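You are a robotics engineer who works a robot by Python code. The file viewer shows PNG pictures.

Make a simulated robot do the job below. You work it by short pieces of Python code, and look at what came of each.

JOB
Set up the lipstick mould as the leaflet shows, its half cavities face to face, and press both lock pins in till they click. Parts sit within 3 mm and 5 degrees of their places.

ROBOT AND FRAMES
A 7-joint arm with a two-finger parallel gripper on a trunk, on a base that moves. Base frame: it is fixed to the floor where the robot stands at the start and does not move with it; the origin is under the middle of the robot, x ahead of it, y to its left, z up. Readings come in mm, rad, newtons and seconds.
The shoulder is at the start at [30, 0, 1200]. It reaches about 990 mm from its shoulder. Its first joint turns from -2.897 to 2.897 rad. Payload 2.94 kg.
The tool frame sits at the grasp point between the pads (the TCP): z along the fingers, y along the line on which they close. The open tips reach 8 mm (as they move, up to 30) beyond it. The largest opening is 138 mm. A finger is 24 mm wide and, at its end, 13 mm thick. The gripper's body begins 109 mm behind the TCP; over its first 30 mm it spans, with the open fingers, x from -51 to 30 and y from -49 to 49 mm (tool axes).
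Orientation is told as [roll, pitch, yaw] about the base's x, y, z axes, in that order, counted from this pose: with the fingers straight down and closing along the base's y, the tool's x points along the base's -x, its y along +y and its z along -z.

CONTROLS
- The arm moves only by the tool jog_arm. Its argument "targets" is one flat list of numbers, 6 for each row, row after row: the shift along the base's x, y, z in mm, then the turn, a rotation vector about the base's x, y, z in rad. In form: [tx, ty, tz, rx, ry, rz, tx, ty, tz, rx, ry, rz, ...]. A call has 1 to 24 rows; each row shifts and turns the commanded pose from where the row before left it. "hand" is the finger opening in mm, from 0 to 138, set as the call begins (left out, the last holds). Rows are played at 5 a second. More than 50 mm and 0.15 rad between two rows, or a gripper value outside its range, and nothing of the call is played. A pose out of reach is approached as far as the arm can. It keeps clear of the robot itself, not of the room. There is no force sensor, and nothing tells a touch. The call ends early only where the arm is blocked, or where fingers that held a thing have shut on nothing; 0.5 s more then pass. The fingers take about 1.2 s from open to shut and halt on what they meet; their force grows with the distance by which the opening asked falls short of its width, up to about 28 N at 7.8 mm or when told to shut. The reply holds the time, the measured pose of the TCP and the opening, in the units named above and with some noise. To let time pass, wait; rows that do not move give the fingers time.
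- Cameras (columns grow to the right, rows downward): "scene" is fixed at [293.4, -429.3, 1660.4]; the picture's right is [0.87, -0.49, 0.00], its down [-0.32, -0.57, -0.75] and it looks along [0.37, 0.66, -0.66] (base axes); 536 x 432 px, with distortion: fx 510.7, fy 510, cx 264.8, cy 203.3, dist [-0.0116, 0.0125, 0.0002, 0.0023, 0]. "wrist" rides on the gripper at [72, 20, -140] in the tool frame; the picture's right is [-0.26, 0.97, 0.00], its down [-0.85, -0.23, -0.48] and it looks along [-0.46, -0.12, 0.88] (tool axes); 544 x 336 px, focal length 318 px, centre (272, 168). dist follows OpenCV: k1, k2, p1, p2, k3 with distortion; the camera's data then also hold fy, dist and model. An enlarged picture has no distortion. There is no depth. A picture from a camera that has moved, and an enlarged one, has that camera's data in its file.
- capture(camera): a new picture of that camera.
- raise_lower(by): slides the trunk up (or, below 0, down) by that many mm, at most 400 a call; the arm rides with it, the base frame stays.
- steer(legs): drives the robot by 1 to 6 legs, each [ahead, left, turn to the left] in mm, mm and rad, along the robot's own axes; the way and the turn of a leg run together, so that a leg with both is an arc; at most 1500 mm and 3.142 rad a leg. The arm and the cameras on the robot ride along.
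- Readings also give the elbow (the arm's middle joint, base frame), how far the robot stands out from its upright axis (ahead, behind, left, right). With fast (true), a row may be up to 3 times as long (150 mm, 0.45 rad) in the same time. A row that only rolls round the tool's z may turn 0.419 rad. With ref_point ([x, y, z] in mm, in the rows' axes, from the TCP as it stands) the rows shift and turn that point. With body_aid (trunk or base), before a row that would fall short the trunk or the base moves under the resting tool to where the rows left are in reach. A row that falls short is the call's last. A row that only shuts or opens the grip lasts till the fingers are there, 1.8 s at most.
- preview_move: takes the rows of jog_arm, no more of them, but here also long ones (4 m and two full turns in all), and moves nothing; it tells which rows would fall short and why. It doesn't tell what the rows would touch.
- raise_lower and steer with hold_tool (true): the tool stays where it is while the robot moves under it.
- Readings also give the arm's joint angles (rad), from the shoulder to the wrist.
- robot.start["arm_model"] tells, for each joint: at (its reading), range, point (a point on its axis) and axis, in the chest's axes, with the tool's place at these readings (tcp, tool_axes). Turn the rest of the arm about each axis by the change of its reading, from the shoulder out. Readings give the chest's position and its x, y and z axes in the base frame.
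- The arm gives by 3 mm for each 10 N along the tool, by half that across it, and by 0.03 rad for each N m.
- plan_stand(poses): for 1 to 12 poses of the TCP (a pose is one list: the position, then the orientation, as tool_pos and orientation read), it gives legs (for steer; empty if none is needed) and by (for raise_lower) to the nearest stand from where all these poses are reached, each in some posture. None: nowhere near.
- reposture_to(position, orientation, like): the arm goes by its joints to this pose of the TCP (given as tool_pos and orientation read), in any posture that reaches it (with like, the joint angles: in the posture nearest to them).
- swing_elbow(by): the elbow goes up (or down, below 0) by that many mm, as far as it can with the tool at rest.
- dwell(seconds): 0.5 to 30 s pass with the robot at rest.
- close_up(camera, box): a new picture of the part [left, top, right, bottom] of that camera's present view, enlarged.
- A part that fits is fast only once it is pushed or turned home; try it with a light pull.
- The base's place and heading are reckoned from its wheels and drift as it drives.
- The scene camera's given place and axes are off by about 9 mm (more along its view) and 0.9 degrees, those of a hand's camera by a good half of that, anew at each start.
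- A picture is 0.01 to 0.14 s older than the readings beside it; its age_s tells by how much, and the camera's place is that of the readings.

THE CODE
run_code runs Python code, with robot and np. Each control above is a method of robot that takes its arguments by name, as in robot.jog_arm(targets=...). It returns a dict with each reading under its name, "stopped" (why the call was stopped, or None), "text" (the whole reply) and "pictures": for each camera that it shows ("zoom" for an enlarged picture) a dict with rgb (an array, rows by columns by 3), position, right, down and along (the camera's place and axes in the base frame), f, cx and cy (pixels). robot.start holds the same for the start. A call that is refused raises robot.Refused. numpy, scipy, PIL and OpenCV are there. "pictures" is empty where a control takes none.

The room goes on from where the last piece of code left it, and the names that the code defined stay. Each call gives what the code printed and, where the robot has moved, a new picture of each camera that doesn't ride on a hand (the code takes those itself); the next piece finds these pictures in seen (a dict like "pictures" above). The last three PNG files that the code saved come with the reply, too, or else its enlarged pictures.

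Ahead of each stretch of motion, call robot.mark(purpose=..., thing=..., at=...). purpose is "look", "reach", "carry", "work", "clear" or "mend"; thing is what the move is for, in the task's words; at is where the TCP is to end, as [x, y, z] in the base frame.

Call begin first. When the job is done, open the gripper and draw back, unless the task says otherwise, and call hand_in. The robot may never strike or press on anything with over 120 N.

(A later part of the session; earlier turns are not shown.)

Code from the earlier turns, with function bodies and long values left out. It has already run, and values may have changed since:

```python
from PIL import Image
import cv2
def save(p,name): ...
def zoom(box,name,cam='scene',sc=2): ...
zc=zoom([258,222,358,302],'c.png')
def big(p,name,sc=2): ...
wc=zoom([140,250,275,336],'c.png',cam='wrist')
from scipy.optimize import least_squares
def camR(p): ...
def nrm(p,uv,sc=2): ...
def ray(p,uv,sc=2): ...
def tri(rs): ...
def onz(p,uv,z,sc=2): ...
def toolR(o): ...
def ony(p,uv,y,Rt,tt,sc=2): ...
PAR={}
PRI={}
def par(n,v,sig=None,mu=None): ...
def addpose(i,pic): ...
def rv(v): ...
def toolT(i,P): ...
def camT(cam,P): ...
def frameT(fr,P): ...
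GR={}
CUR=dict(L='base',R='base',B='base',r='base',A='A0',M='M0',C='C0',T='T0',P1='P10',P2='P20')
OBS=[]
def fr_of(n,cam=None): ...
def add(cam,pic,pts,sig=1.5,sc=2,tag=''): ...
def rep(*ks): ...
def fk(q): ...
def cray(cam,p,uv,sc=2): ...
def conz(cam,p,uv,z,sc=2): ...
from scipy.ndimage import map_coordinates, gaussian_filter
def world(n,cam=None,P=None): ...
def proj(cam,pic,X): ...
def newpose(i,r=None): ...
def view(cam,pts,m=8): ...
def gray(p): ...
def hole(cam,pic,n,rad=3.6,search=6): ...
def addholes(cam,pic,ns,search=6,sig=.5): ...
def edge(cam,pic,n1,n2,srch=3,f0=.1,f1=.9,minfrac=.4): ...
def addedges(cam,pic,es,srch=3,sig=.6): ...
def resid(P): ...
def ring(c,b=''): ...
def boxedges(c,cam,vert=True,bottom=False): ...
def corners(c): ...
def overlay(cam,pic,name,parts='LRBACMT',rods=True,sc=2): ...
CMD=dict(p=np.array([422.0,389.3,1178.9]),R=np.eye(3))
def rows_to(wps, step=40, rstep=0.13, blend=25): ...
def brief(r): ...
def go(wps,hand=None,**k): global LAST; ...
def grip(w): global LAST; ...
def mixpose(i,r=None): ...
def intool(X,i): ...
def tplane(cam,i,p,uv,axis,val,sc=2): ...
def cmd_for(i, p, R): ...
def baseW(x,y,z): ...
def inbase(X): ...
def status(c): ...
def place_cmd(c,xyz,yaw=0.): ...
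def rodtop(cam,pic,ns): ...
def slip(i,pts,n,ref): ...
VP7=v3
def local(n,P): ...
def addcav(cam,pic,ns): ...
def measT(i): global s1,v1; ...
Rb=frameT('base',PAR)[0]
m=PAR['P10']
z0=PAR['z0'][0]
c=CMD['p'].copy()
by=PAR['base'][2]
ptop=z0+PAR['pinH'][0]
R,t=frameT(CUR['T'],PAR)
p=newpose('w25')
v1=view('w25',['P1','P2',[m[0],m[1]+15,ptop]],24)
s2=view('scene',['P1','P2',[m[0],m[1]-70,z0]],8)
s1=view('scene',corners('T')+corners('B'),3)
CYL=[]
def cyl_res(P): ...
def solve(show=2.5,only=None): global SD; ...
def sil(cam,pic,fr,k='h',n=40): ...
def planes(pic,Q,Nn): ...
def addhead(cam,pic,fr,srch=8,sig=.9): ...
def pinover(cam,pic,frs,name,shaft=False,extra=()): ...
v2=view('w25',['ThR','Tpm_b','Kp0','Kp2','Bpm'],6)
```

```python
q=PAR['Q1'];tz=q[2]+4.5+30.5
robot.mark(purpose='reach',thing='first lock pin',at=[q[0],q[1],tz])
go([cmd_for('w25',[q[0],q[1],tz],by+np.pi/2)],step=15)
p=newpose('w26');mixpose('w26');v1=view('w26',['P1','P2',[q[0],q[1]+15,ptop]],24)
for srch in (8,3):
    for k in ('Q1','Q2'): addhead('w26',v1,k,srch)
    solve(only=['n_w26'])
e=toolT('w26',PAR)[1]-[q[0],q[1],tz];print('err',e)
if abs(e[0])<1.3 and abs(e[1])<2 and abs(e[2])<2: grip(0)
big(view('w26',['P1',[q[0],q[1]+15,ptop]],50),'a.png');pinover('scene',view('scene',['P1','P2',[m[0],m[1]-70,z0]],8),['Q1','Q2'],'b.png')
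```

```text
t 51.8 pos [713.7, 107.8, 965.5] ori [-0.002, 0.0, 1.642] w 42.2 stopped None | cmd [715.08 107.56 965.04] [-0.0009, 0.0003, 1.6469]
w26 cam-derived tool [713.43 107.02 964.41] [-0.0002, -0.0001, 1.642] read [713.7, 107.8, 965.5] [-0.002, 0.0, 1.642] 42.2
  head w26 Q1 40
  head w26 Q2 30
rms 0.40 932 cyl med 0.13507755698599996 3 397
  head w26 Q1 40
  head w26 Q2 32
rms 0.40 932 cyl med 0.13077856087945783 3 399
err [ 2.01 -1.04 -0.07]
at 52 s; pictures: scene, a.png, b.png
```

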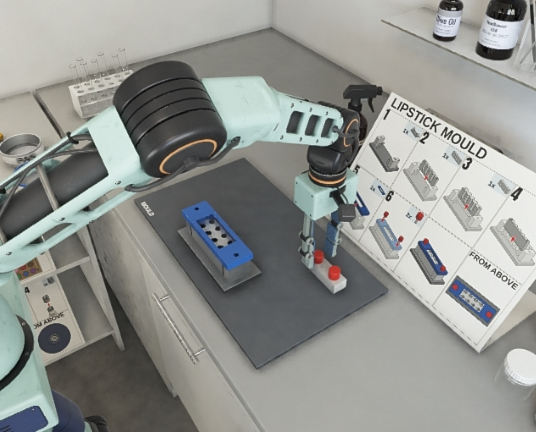

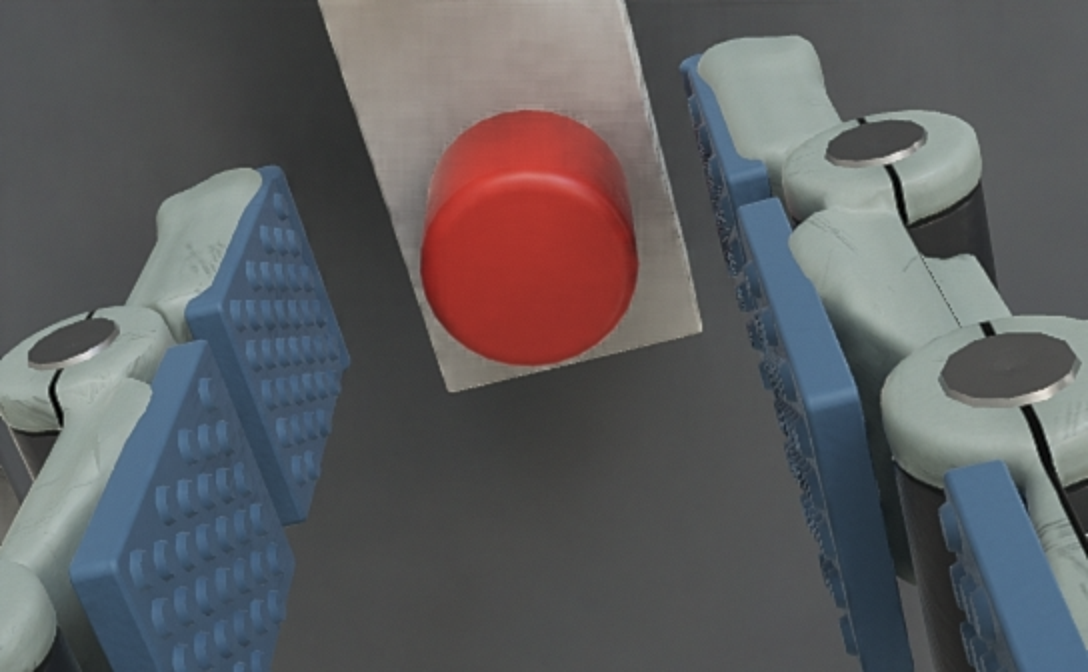

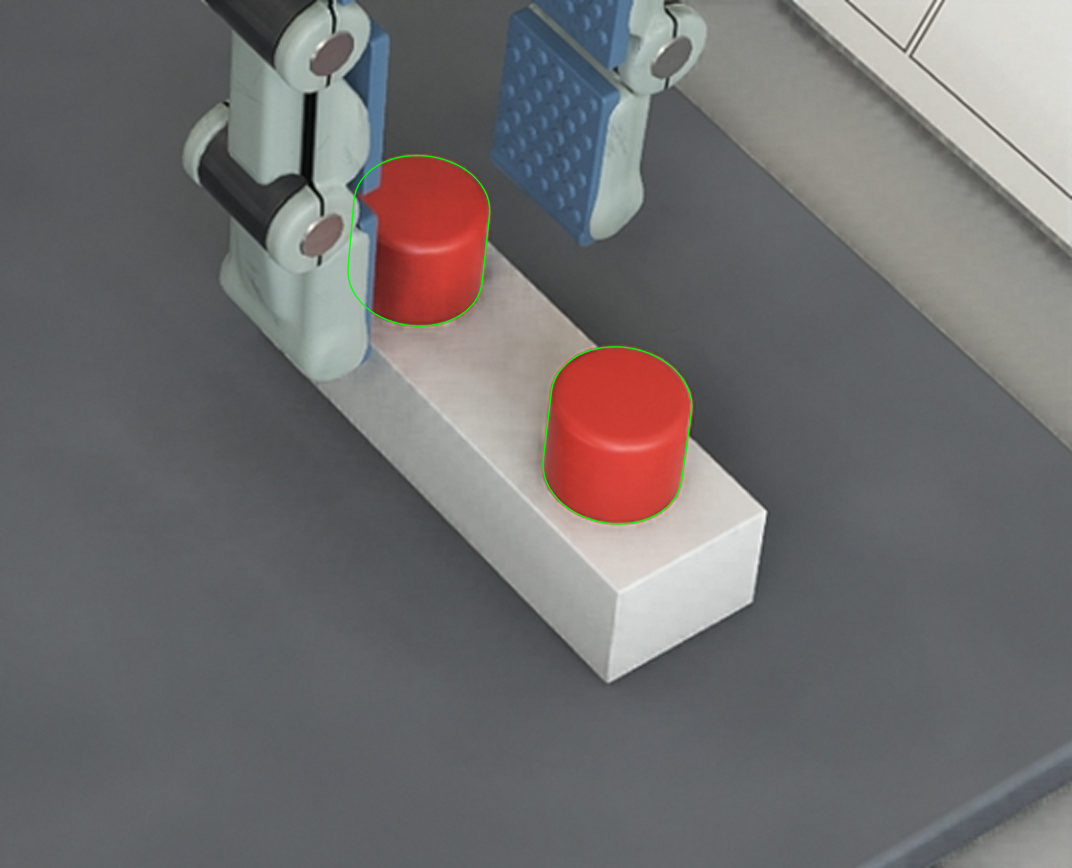

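```python
c=CMD['p'].copy()
go([(c+[-2.0,1.0,0],CMD['R'])],hand=32,step=5);grip(0)
p=newpose('w27');mixpose('w27')
big(view('w27',['P1',[q[0],q[1]+15,ptop]],50),'a.png');pinover('scene',view('scene',['P1','P2',[m[0],m[1]-70,z0]],8),['Q1','Q2'],'b.png')
```

```text
t 52.5 pos [712.1, 107.8, 966.1] ori [-0.002, 0.0, 1.642] w 32.1 stopped None | cmd [713.08 108.56 965.04] [-0.0009, 0.0003, 1.6469]
t 53.3 pos [712.0, 107.8, 966.1] ori [-0.002, 0.0, 1.642] w 21.6 stopped None | cmd [713.08 108.56 965.04] [-0.0009, 0.0003, 1.6469]
w27 cam-derived tool [711.86 108.39 965.12] [0.0009, -0.0006, 1.6422] read [712.0, 107.8, 966.1] [-0.002, 0.0, 1.642] 21.6
at 53 s; pictures: scene, a.png, b.png
```

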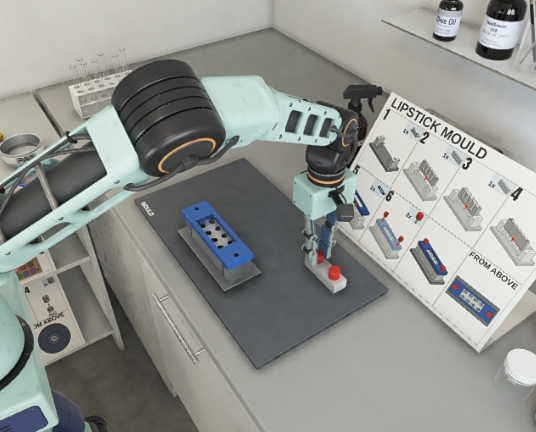

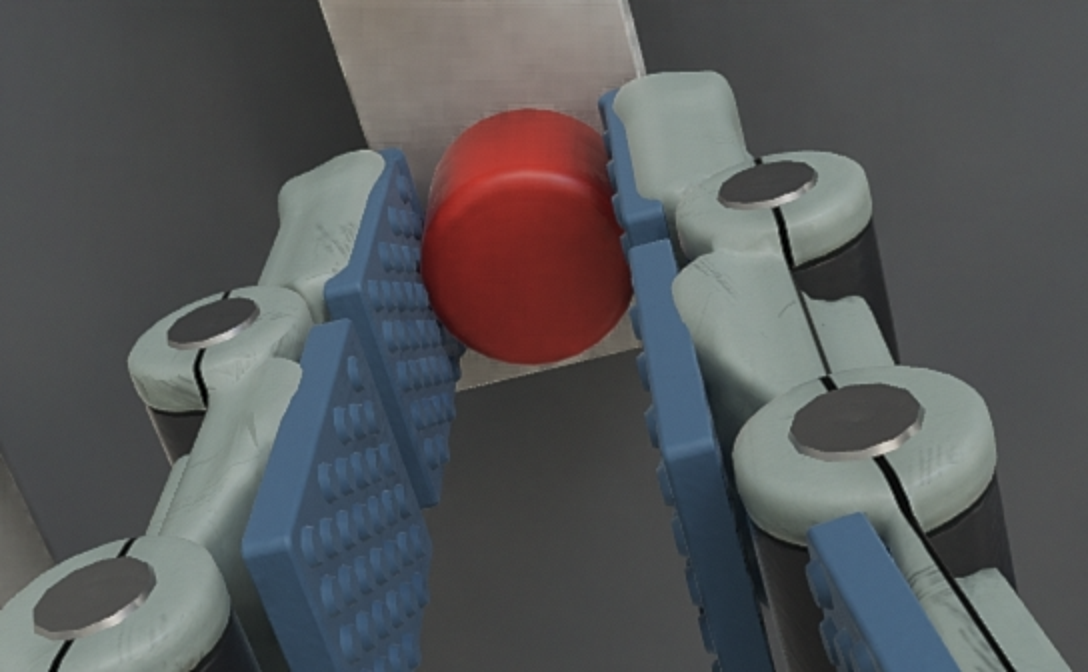

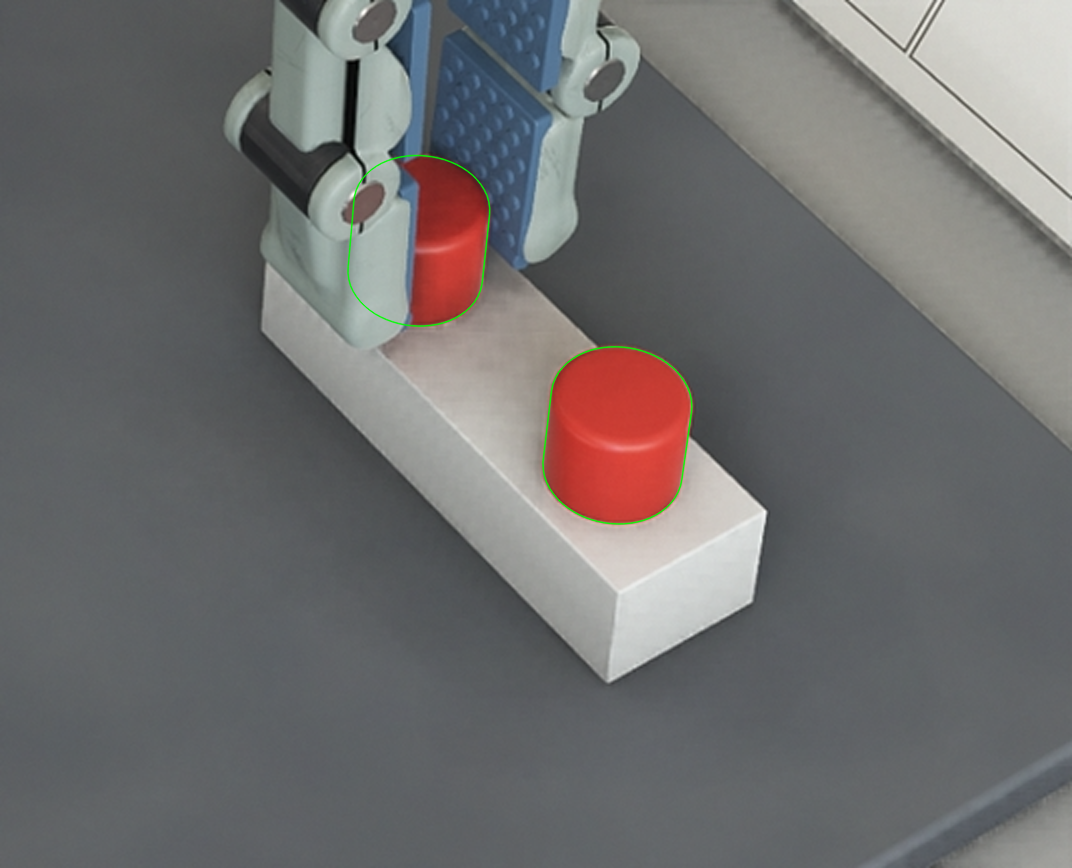

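```python
h=baseW(-.2,77.95,66.6);c=CMD['p'].copy()
robot.mark(purpose='carry',thing='first lock pin',at=[h[0],h[1],h[2]+35])
go([([c[0],c[1],1054],CMD['R']),([h[0]+.8,h[1],1054],CMD['R']),([h[0]+.8,h[1],1038],CMD['R'])],step=28,blend=30)
p=newpose('w28');mixpose('w28')
GR['g1']=GR['gM'];par('g1',[0,0,35,0,0,0],[2,.5,2,.02,.01,.01]);fr=('g1','w28')
v1=view('w28',[h+[30,0,0],h+[-30,0,0],h+[0,15,50],h+[0,-25,0]],5);v2=view('w28',['Wmm','Wpm','Wmp','Wpp'],4)
s1=view('scene',[h+[30,0,0],h+[-30,0,0],h+[0,15,50],h+[0,-25,0]],5)
addcav('w28',v2,['Km2','Km3','Kp2','Kp3'])
for srch in (8,3):
    addhead('w28',v1,fr,srch);addhead('scene',s1,fr,srch);solve(only=['n_w28','g1'])
rep('g1');pinover('w28',v1,[fr],'a.png',True,['ThL']);pinover('scene',s1,[fr],'b.png',True,['ThL']);big(s1,'c.png')
```

```text
t 56.7 pos [550.0, 313.6, 1037.3] ori [0.0, 0.0, 1.642] w 21.6 stopped None | cmd [ 552.17  314.61 1038.  ] [-0.0009, 0.0003, 1.6469]
w28 cam-derived tool [ 550.93  313.28 1036.27] [0.0014, 0.0001, 1.6416] read [550.0, 313.6, 1037.3] [0.0, 0.0, 1.642] 21.6
  no Km2
   Km3 [ 1.87 -1.39] r 6.63
   Kp2 [ 1.87 -1.43] r 6.38
   Kp3 [ 1.76 -1.45] r 6.34
  head w28 ('g1', 'w28') 32
  head scene ('g1', 'w28') 25
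rms 0.40 935 cyl med 0.14579037042233828 4 456
  head w28 ('g1', 'w28') 30
  head scene ('g1', 'w28') 25
rms 0.40 935 cyl med 0.14579037042233828 3 454
g1 [ 0.4982  0.2145 34.3412 -0.01   -0.009   0.    ] +- [0.1542 0.0988 0.4471 0.0118 0.007  0.01  ]
at 57 s; pictures: scene, a.png, b.png, c.png
```

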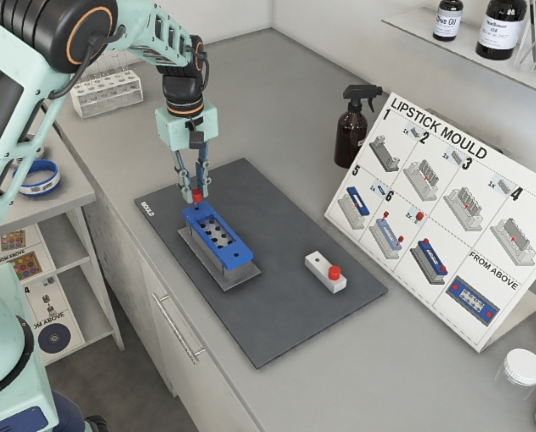

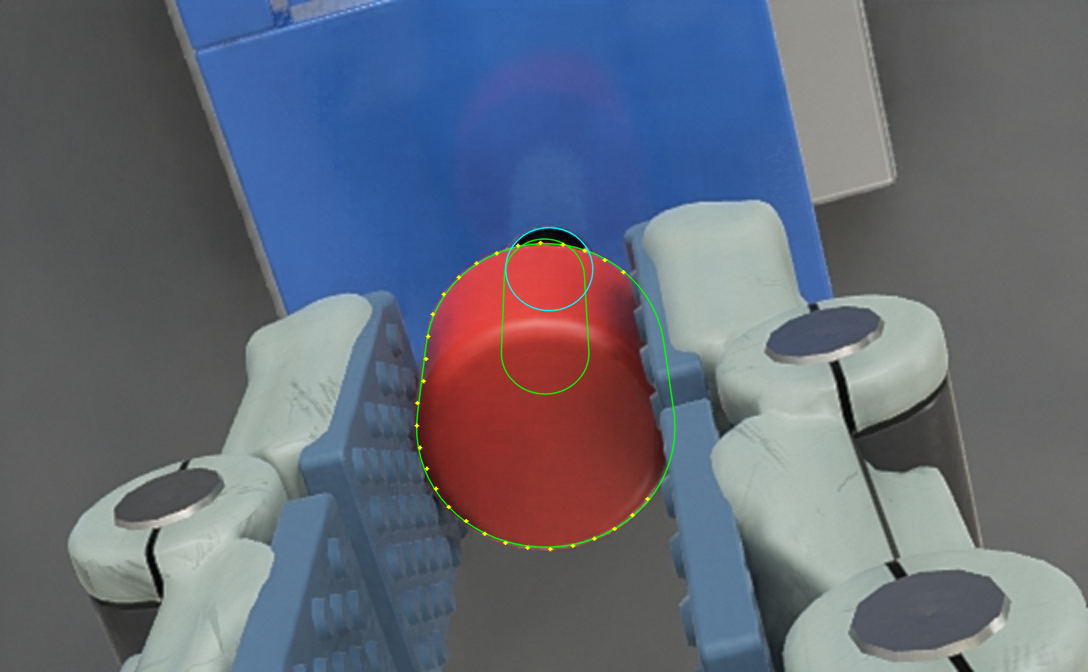

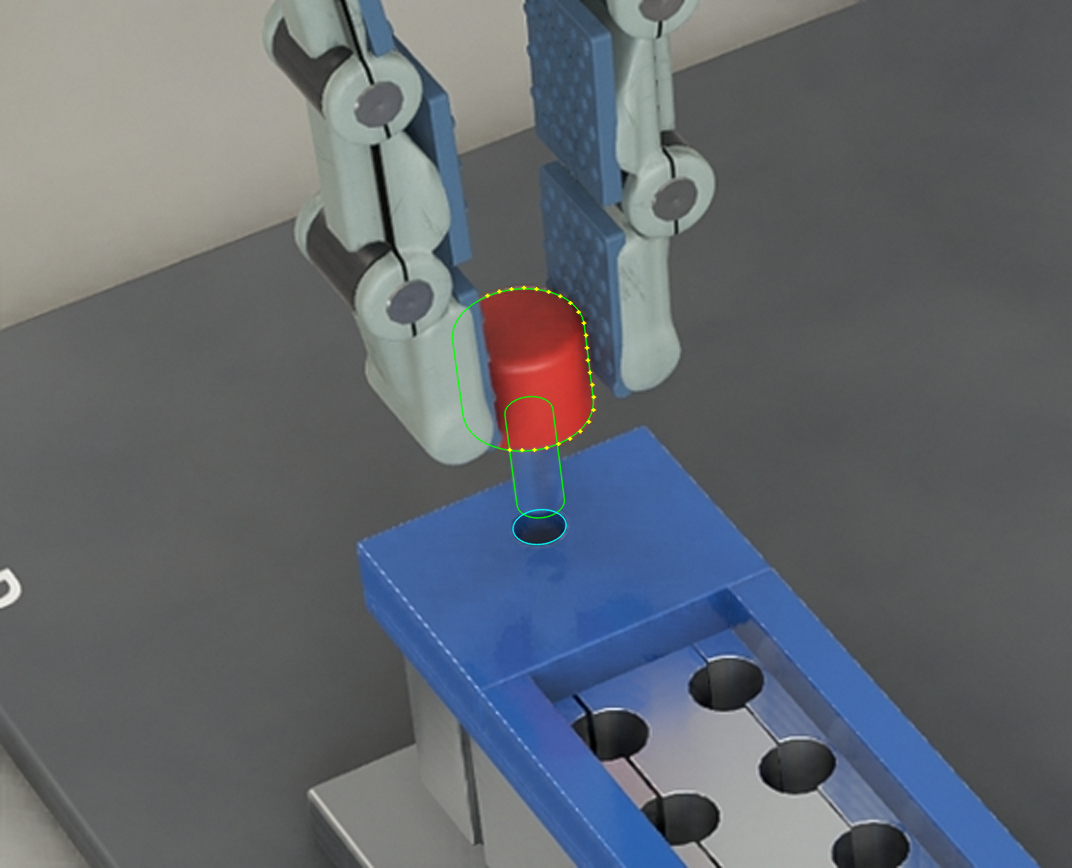

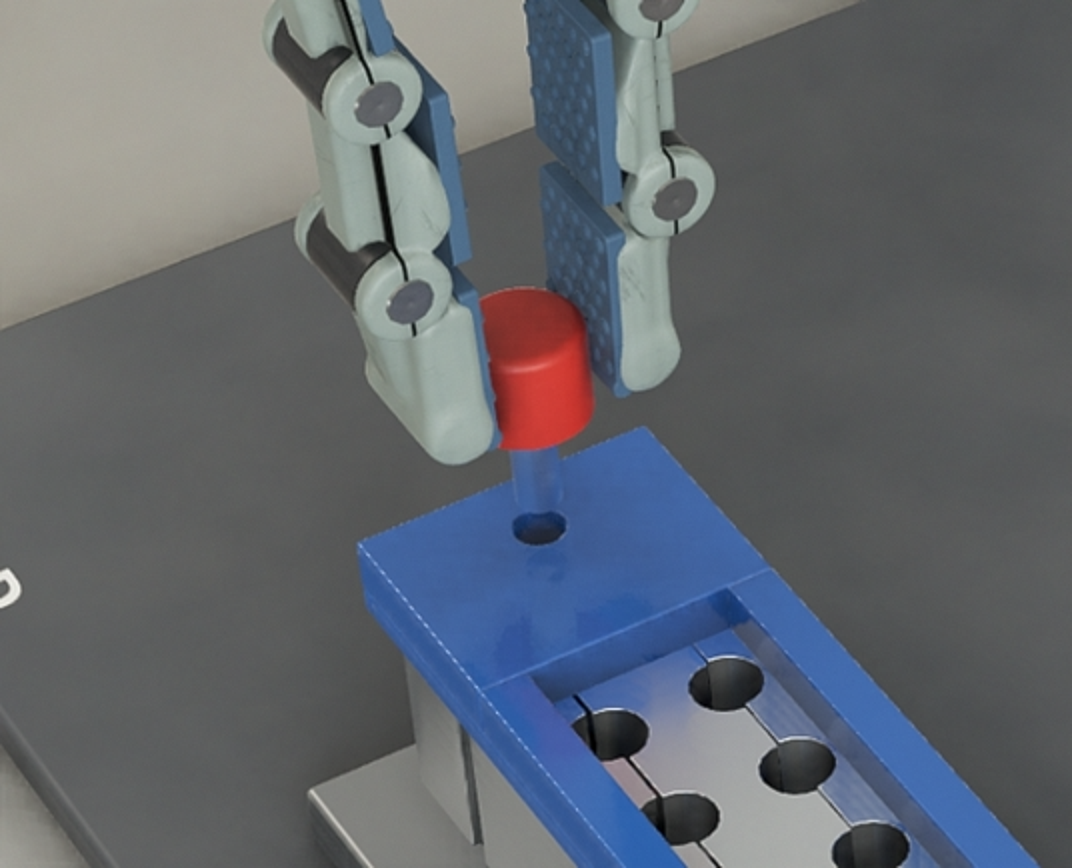

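```python
PRI['g1']=(PRI['g1'][0],np.array([2,.5,2,.006,.005,.01]))
addedges('w28',v1,[('Tpp','Tpm',.06,.25),('Tmp','Tmm',.03,.16)],2);addedges('w28',v2,ring('W'),2)
solve(only=['n_w28','g1']);rep('g1')
def pinstat(fr):
    R,t=frameT(fr,PAR);a=inbase(t);b=inbase(t-R[:,2]*20);print('head underside',a,'tip',b,'tool',toolT(fr[1],PAR)[1] if isinstance(fr,tuple) else '');return a,b
pinstat(fr);print(inbase(world('ThL')),inbase(world('Lh')))
```

```text
edges w28 2 of 2
  edges w28 2 of 4
rms 0.40 943 cyl med 0.1493325040057636 3 454
g1 [ 0.3953  0.2185 34.5136 -0.0044 -0.0046  0.    ] +- [0.1464 0.094  0.3547 0.0058 0.0049 0.01  ]
head underside [-0.65 76.67 93.35] tip [-0.57 76.58 73.35] tool [ 551.23  313.71 1037.16]
[-0.41 78.06 66.58] [ 0.   77.85 56.34]
at 57 s; pictures: none, as the robot has not moved
```

```python
def measP(i,g,h,far=True,free=False):
    global v1,v2,s1,fr
    p=newpose(i);mixpose(i)
    if free:
        g2=g+i;GR[g2]=GR[g];par(g2,PAR[g],[1,.5,3,.01,.005,.01]);g=g2
    fr=(g,i);box=[h+[30,0,0],h+[-30,0,0],h+[0,15,40],h+[0,-25,0]]
    v1=view(i,box,5);s1=view('scene',box,5)
    if far:
        v2=view(i,['Wmm','Wpm','Wmp','Wpp'],4);addcav(i,v2,['Km3','Kp3'])
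    for srch in (8,3):
        addhead(i,v1,fr,srch);addhead('scene',s1,fr,srch);solve(only=['n_'+i,g])
    addedges(i,v1,[('Tpp','Tpm',.1,.25),('Tmp','Tmm',.1,.2),('Wmp','Wpp')] if far else [('Tmm','Tpm',.03,.3),('Tmm','Tpm',.7,.97),('Bmm','Bpm'),('Bmm','Bmp',.01,.12),('Bpm','Bpp',.01,.1)],4)
    solve(only=['n_'+i,g]);rep(g);out=pinstat(fr)
    pinover(i,v1,[fr],'a.png');pinover('scene',s1,[fr],'b.png');return out
c=CMD['p'].copy()
go([(c+Rb@[.4,1.3,-5],CMD['R'])],step=5)
measP('w29','g1',h)
```

```text
t 57.5 pos [551.5, 315.4, 1034.0] ori [0.0, 0.0, 1.646] w 21.6 stopped None | cmd [ 552.47  315.94 1033.  ] [-0.0009, 0.0003, 1.6469]
w29 cam-derived tool [ 551.8   314.31 1034.23] [0.0004, 0.0009, 1.6442] read [551.5, 315.4, 1034.0] [0.0, 0.0, 1.646] 21.6
   Km3 [-0.05 -0.5 ] r 6.55
   Kp3 [ 0.26 -0.85] r 6.31
  head w29 ('g1', 'w29') 30
  head scene ('g1', 'w29') 27
rms 0.40 945 cyl med 0.16633161265330926 8 511
  head w29 ('g1', 'w29') 26
  head scene ('g1', 'w29') 26
rms 0.40 945 cyl med 0.16431584071811028 4 506
  edges w29 3 of 3
rms 0.42 951 cyl med 0.16431584071811028 3 506
  out w29 k Kp3 [0.41 3.05]
g1 [ 0.3821  0.2067 34.568  -0.0072 -0.0047  0.    ] +- [0.0772 0.0635 0.1539 0.0054 0.0043 0.01  ]
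head underside [-0.   77.38 90.01] tip [ 0.09 77.22 70.01] tool [ 551.78  314.47 1033.87]
at 58 s; pictures: scene, a.png, b.png
```

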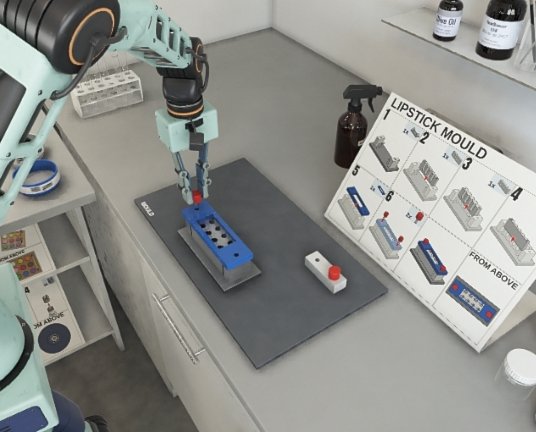

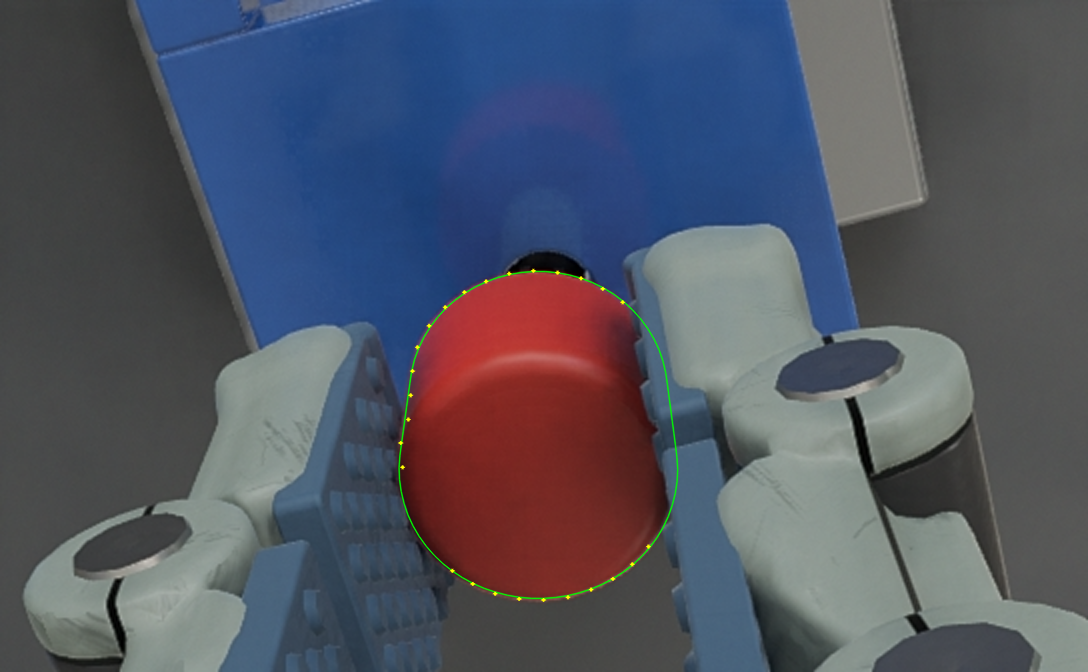

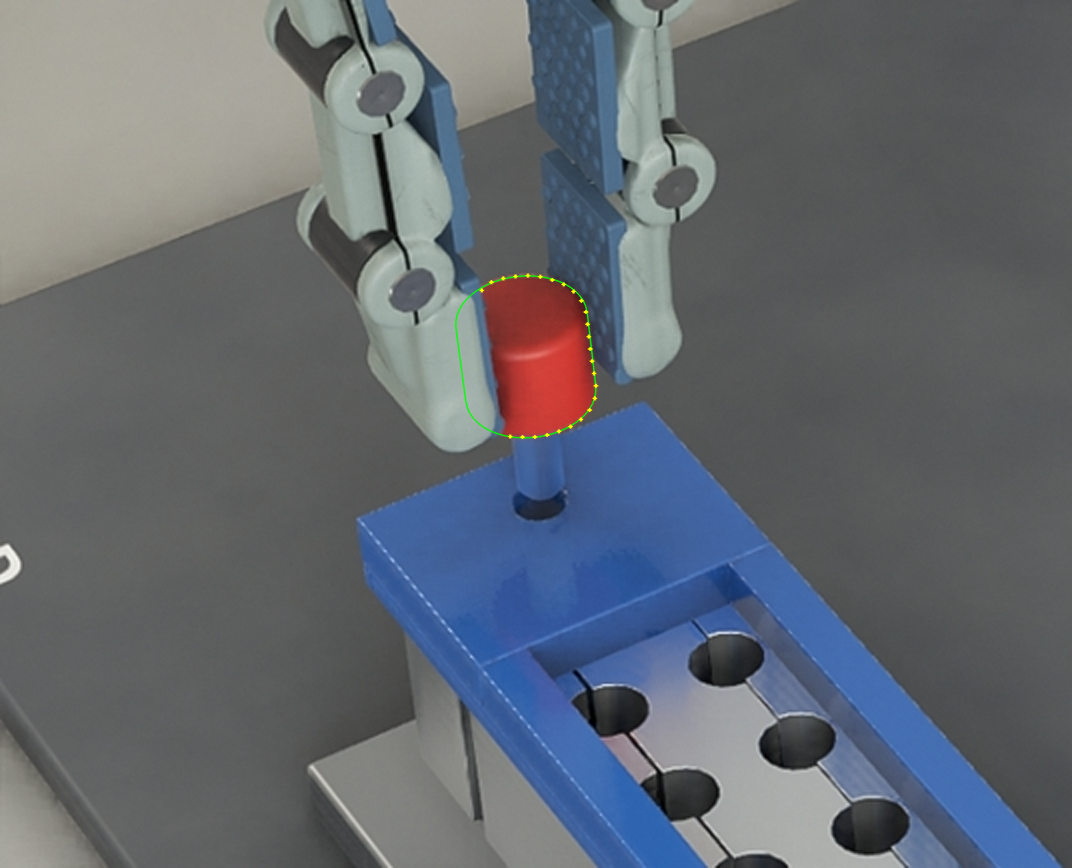

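```python
c=CMD['p'].copy()
go([(c+Rb@[-.2,.55,-1.5],CMD['R']),(c+Rb@[-.2,.55,-7],CMD['R'])],step=4,blend=.7)
a,b=measP('w30','g1',h,free=True)
if b[2]<64.2:
    c=CMD['p'].copy();d=np.clip(np.array([-.1,77.9])-a[:2],-.6,.6)*.7
    go([(c+Rb@[d[0],d[1],-10],CMD['R'])],step=6)
    a,b=measP('w31','g1',h,free=True)
```

```text
t 58.7 pos [552.0, 315.5, 1026.8] ori [-0.001, 0.002, 1.642] w 21.6 stopped None | cmd [ 552.23  316.47 1026.  ] [-0.0009, 0.0003, 1.6469]
w30 cam-derived tool [ 551.5   316.68 1027.13] [-0.0, 0.0024, 1.6424] read [552.0, 315.5, 1026.8] [-0.001, 0.002, 1.642] 21.6
   Km3 [ 0.2  -0.35] r 6.61
   Kp3 [-0.09 -0.97] r 6.35
  head w30 ('g1w30', 'w30') 30
  head scene ('g1w30', 'w30') 27
rms 0.42 953 cyl med 0.1757209495156253 8 563
  out w29 k Kp3 [0.41 3.05]
  head w30 ('g1w30', 'w30') 28
  head scene ('g1w30', 'w30') 25
rms 0.42 953 cyl med 0.16924365514168677 5 559
  out w29 k Kp3 [0.41 3.05]
  edges w30 2 of 3
rms 0.42 957 cyl med 0.16781605731291943 5 559
  out w29 k Kp3 [0.41 3.05]
  out w30 k Kp3 [0.09 2.91]
g1w30 [ 0.465   0.2065 34.3959 -0.01   -0.0069  0.0001] +- [0.144  0.0913 0.3728 0.0078 0.0045 0.01  ]
head underside [-0.01 78.56 83.27] tip [ 0.13 78.32 63.27] tool [ 551.66  315.79 1026.95]
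t 59.8 pos [551.2, 316.2, 1019.3] ori [-0.001, 0.0, 1.642] w 21.6 stopped None | cmd [ 552.2   316.05 1016.  ] [-0.0009, 0.0003, 1.6469]
w31 cam-derived tool [ 552.24  316.21 1019.45] [0.0003, 0.0006, 1.6409] read [551.2, 316.2, 1019.3] [-0.001, 0.0, 1.642] 21.6
   Km3 [0.04 0.95] r 6.52
   Kp3 [0.06 0.66] r 6.30
  head w31 ('g1w31', 'w31') 30
  head scene ('g1w31', 'w31') 27
rms 0.42 959 cyl med 0.18374135221490168 11 616
  out w29 k Kp3 [0.41 3.05]
  out w30 k Kp3 [0.09 2.91]
  head w31 ('g1w31', 'w31') 28
  head scene ('g1w31', 'w31') 25
rms 0.42 959 cyl med 0.18147119641816029 9 612
  out w29 k Kp3 [0.41 3.05]
  out w30 k Kp3 [0.09 2.91]
  edges w31 3 of 3
rms 0.43 965 cyl med 0.18147119641816029 9 612
  out w29 k Kp3 [0.41 3.05]
  out w30 k Kp3 [0.09 2.91]
g1w31 [ 0.6263  0.2319 34.4496 -0.0236 -0.006   0.    ] +- [0.1389 0.0948 0.3324 0.01   0.0046 0.01  ]
head underside [-0.22 78.17 75.47] tip [-0.09 77.7  55.47] tool [ 551.5   315.49 1019.21]
at 60 s; pictures: scene, a.png, b.png
```

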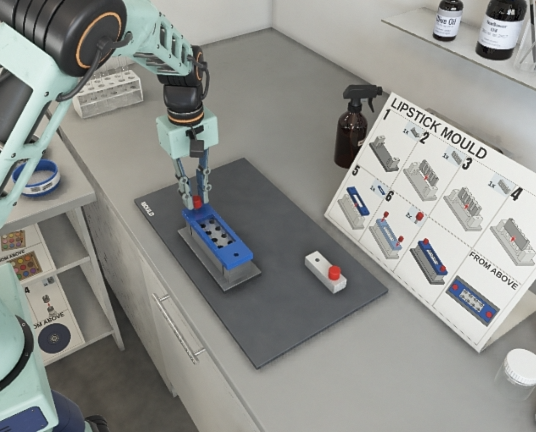

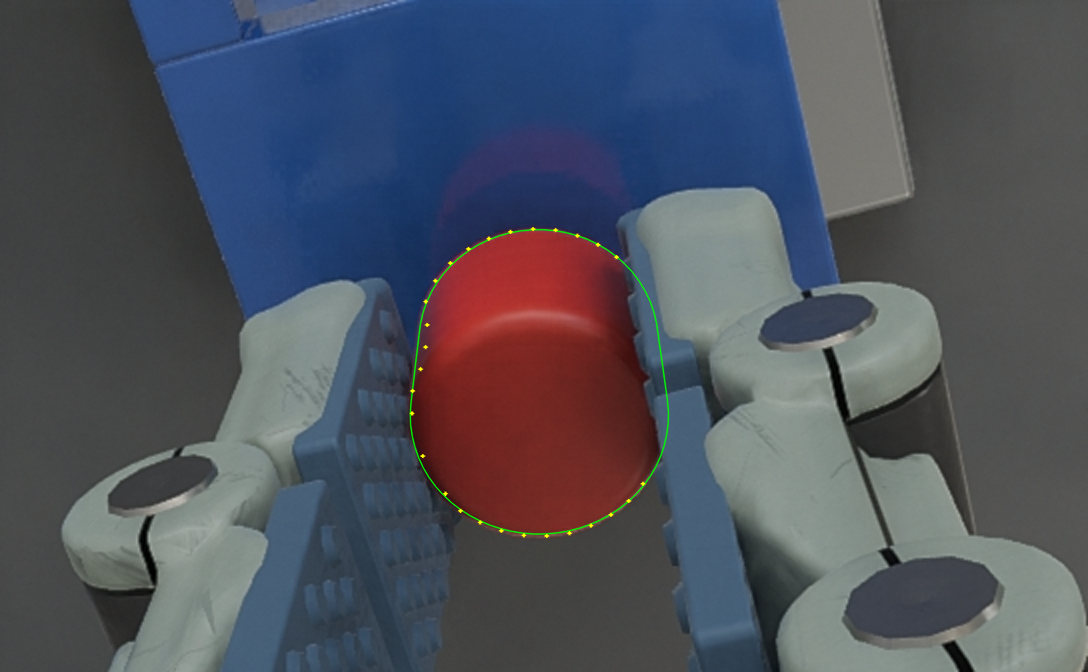

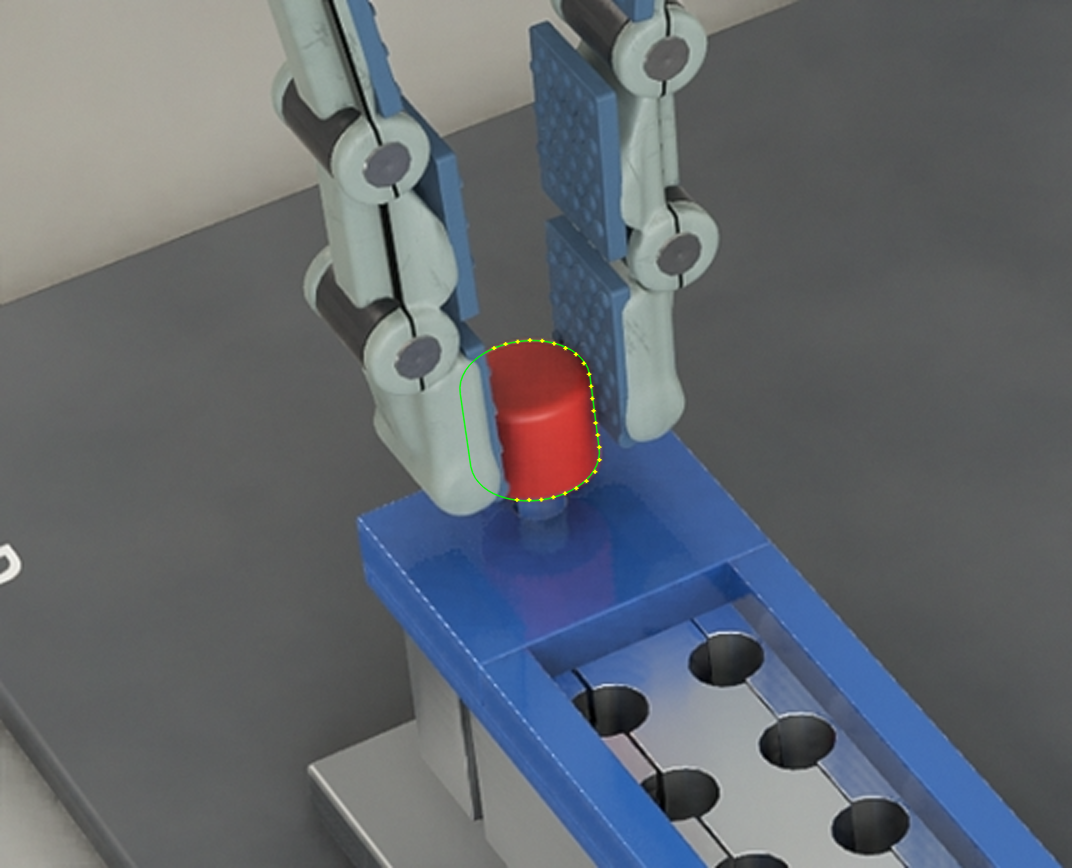

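```python
OBS[:]=[o for o in OBS if o['cam'] not in ('w29','w30')];CYL[:]=[o for o in CYL if not(isinstance(o['fr'],tuple) and o['fr'][1] in('w29','w30'))]
robot.mark(purpose='work',thing='first lock pin',at=[h[0],h[1],h[2]+34.5])
c=CMD['p'].copy()
go([(c+[0,0,-5],CMD['R'])],step=4.2)
a,b=measP('w32','g1',h,free=True)
```

```text
t 60.4 pos [550.9, 315.3, 1016.6] ori [-0.003, 0.0, 1.642] w 21.6 stopped None | cmd [ 552.2   316.05 1011.  ] [-0.0009, 0.0003, 1.6469]
w32 cam-derived tool [ 551.01  315.52 1016.73] [-0.0011, -0.0015, 1.6411] read [550.9, 315.3, 1016.6] [-0.003, 0.0, 1.642] 21.6
   Km3 [ 1.08 -0.98] r 6.62
   Kp3 [ 1.03 -1.32] r 6.32
  head w32 ('g1w32', 'w32') 30
  head scene ('g1w32', 'w32') 26
rms 0.41 953 cyl med 0.1757209495156253 13 563
  head w32 ('g1w32', 'w32') 29
  head scene ('g1w32', 'w32') 25
rms 0.41 953 cyl med 0.17426889743331786 11 561
  edges w32 2 of 3
rms 0.41 957 cyl med 0.16781605731291943 11 561
g1w32 [ 0.5172  0.1816 34.8223 -0.0258 -0.0061  0.0001] +- [0.1425 0.0923 0.3744 0.0109 0.0045 0.01  ]
head underside [-0.21 78.46 72.16] tip [-0.05 77.96 52.17] tool [ 551.39  315.62 1016.27]
at 60 s; pictures: scene, a.png, b.png
```

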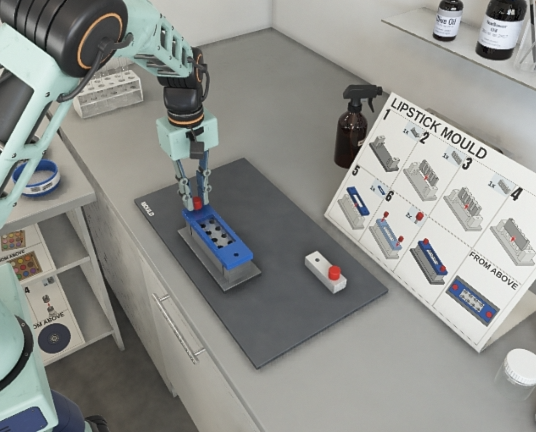

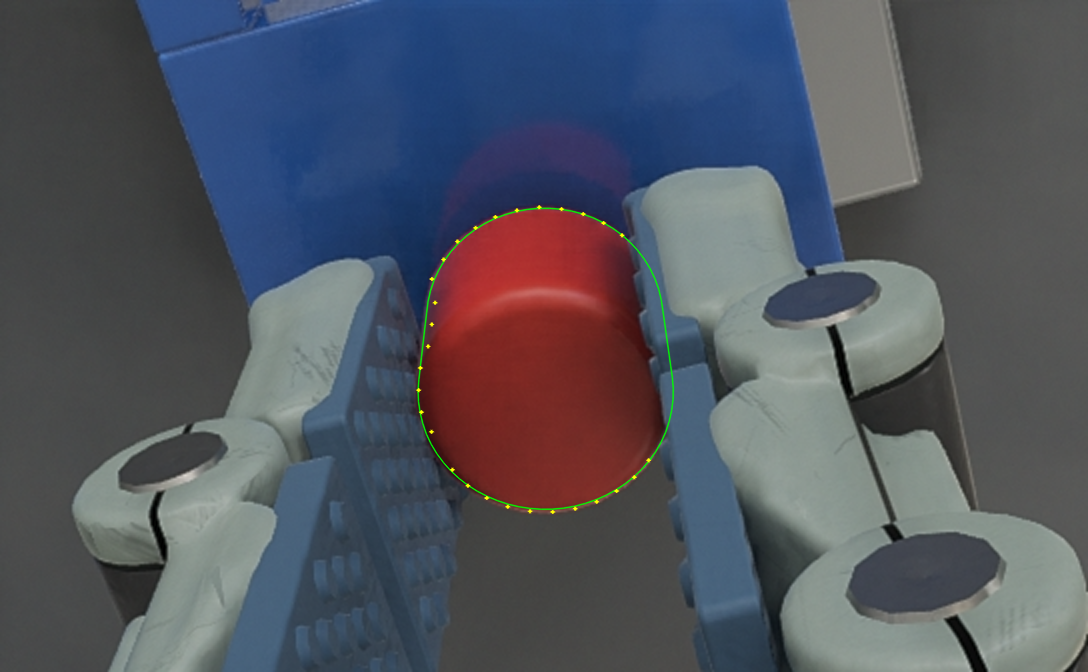

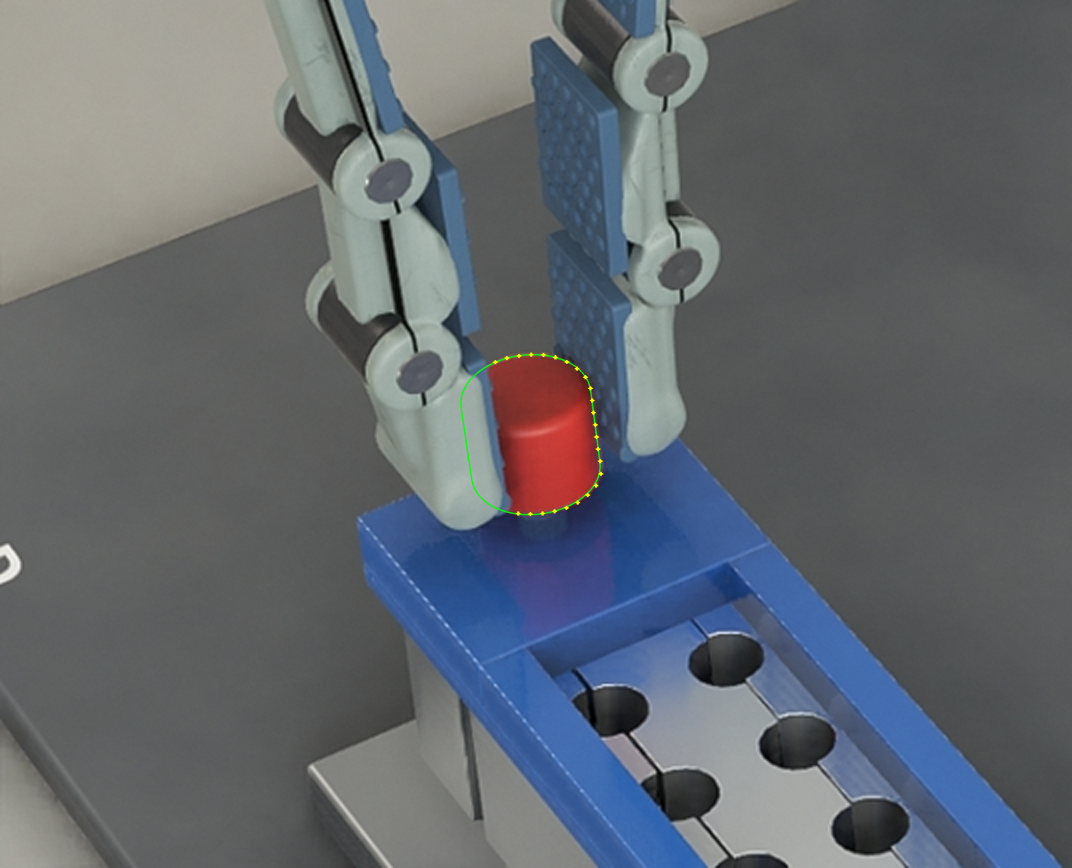

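```python
c=CMD['p'].copy()
go([(c+[0,0,-10],CMD['R'])],step=4.2)
a,b=measP('w33','g1',h,free=True)
```

```text
t 61.3 pos [550.8, 316.0, 1010.0] ori [-0.003, 0.0, 1.642] w 21.6 stopped None | cmd [ 552.2   316.05 1001.  ] [-0.0009, 0.0003, 1.6469]
w33 cam-derived tool [ 551.62  314.81 1010.32] [-0.001, -0.0, 1.6409] read [550.8, 316.0, 1010.0] [-0.003, 0.0, 1.642] 21.6
   Km3 [ 0.53 -0.63] r 6.55
   Kp3 [ 0.72 -1.23] r 6.31
  head w33 ('g1w33', 'w33') 31
  head scene ('g1w33', 'w33') 26
rms 0.41 959 cyl med 0.17987073981618368 15 618
  head w33 ('g1w33', 'w33') 30
  head scene ('g1w33', 'w33') 26
rms 0.41 959 cyl med 0.18060042951243674 13 617
  edges w33 2 of 3
rms 0.41 963 cyl med 0.1773150658672716 13 617
g1w33 [ 0.5754  0.2781 34.4799 -0.0203 -0.0047 -0.    ] +- [0.1463 0.0915 0.3605 0.0098 0.0044 0.01  ]
head underside [-0.25 78.29 66.45] tip [-0.11 77.88 46.46] tool [ 551.46  315.54 1010.23]
at 61 s; pictures: scene, a.png, b.png
```

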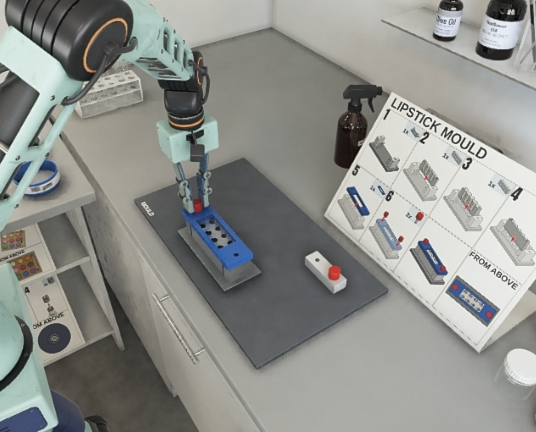

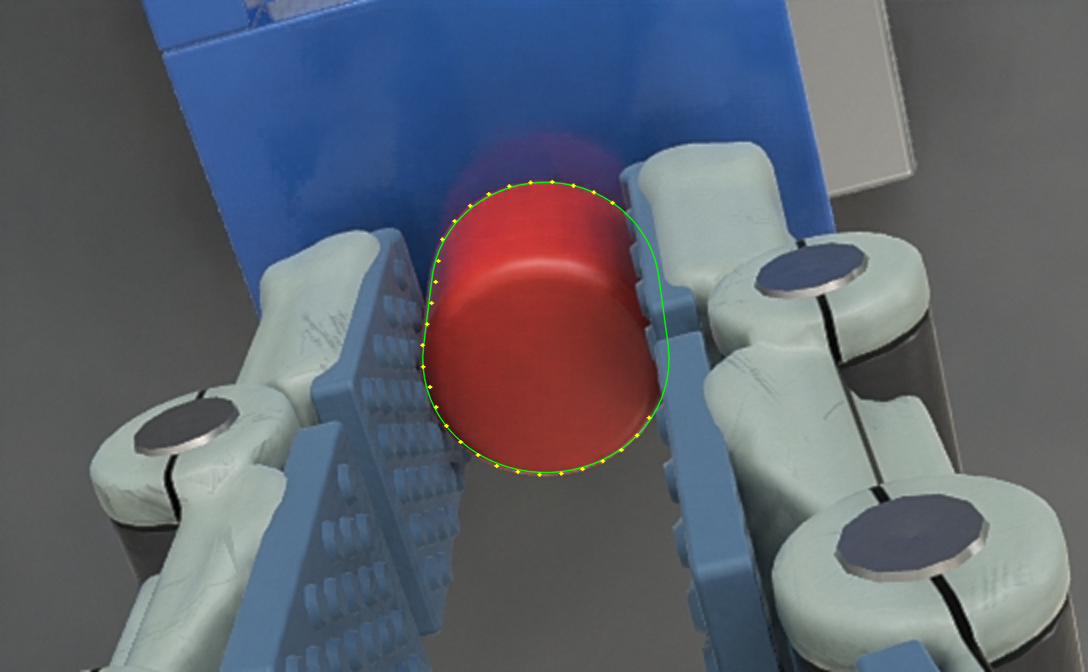

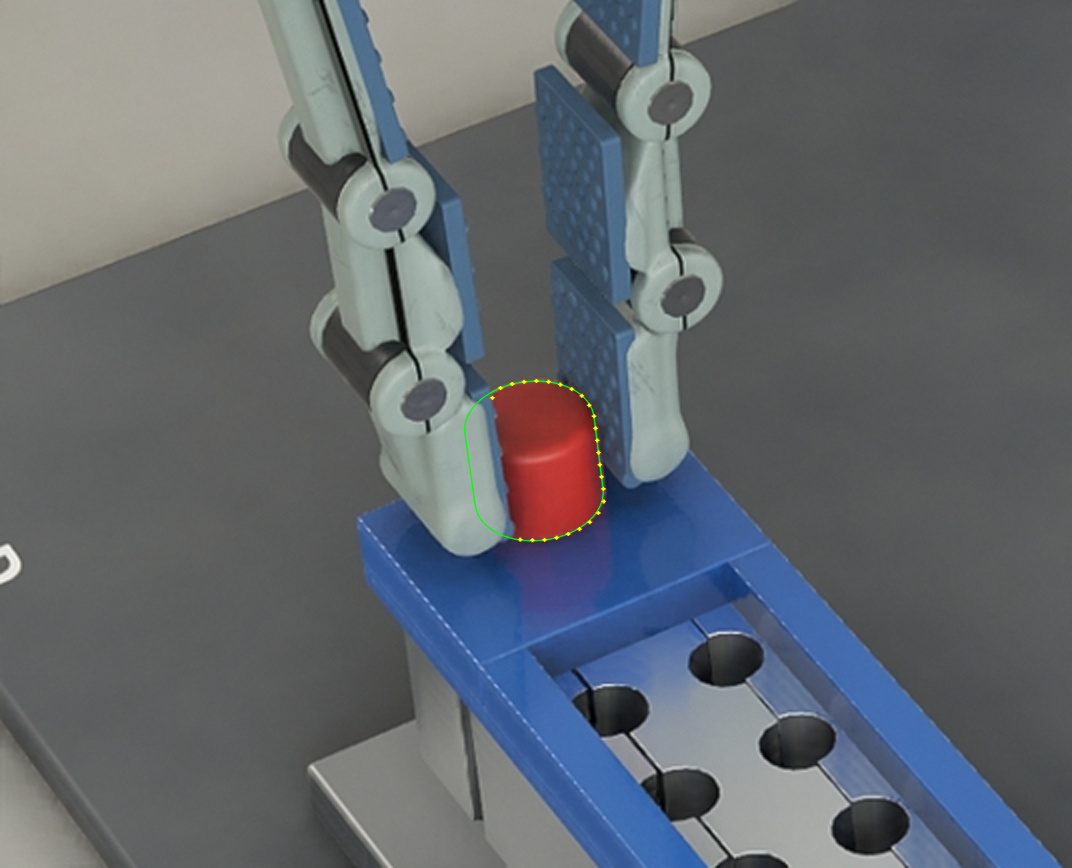

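```python
c=CMD['p'].copy()
r=go([(c+[0,0,6],CMD['R'])],step=5)
if r['tool_pos'][2]<1012:
    r=go([(c+[0,0,10.8],CMD['R'])],step=4)
a,b=measP('w34','g1',h,free=True)
s3=view('scene',corners('T')+corners('B'),3);overlay('scene',s3,'c.png',parts='TB',rods=False)
```

```text
t 62.1 pos [550.9, 315.9, 1010.0] ori [-0.001, 0.0, 1.642] w 21.6 stopped None | cmd [ 552.2   316.05 1007.  ] [-0.0009, 0.0003, 1.6469]
t 62.9 pos [550.9, 315.8, 1010.1] ori [0.002, -0.003, 1.643] w 21.6 stopped None | cmd [ 552.2   316.05 1011.8 ] [-0.0009, 0.0003, 1.6469]
w34 cam-derived tool [ 553.19  314.34 1010.66] [-0.0006, -0.0021, 1.6443] read [550.9, 315.8, 1010.1] [0.002, -0.003, 1.643] 21.6
   Km3 [-1.33 -0.75] r 6.47
   Kp3 [-0.71 -0.94] r 6.24
  head w34 ('g1w34', 'w34') 31
  head scene ('g1w34', 'w34') 27
rms 0.41 965 cyl med 0.18482990010422004 16 675
  head w34 ('g1w34', 'w34') 30
  head scene ('g1w34', 'w34') 26
rms 0.41 965 cyl med 0.1837037433845187 16 673
  edges w34 2 of 3
rms 0.41 969 cyl med 0.18147119641816029 16 673
g1w34 [ 0.522   0.2275 34.6141 -0.0189 -0.0055  0.    ] +- [0.1433 0.0909 0.3561 0.0095 0.0045 0.01  ]
head underside [-0.2  78.18 66.44] tip [-0.11 77.86 46.45] tool [ 551.57  315.3  1010.35]
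at 63 s; pictures: scene, a.png, b.png, c.png
```

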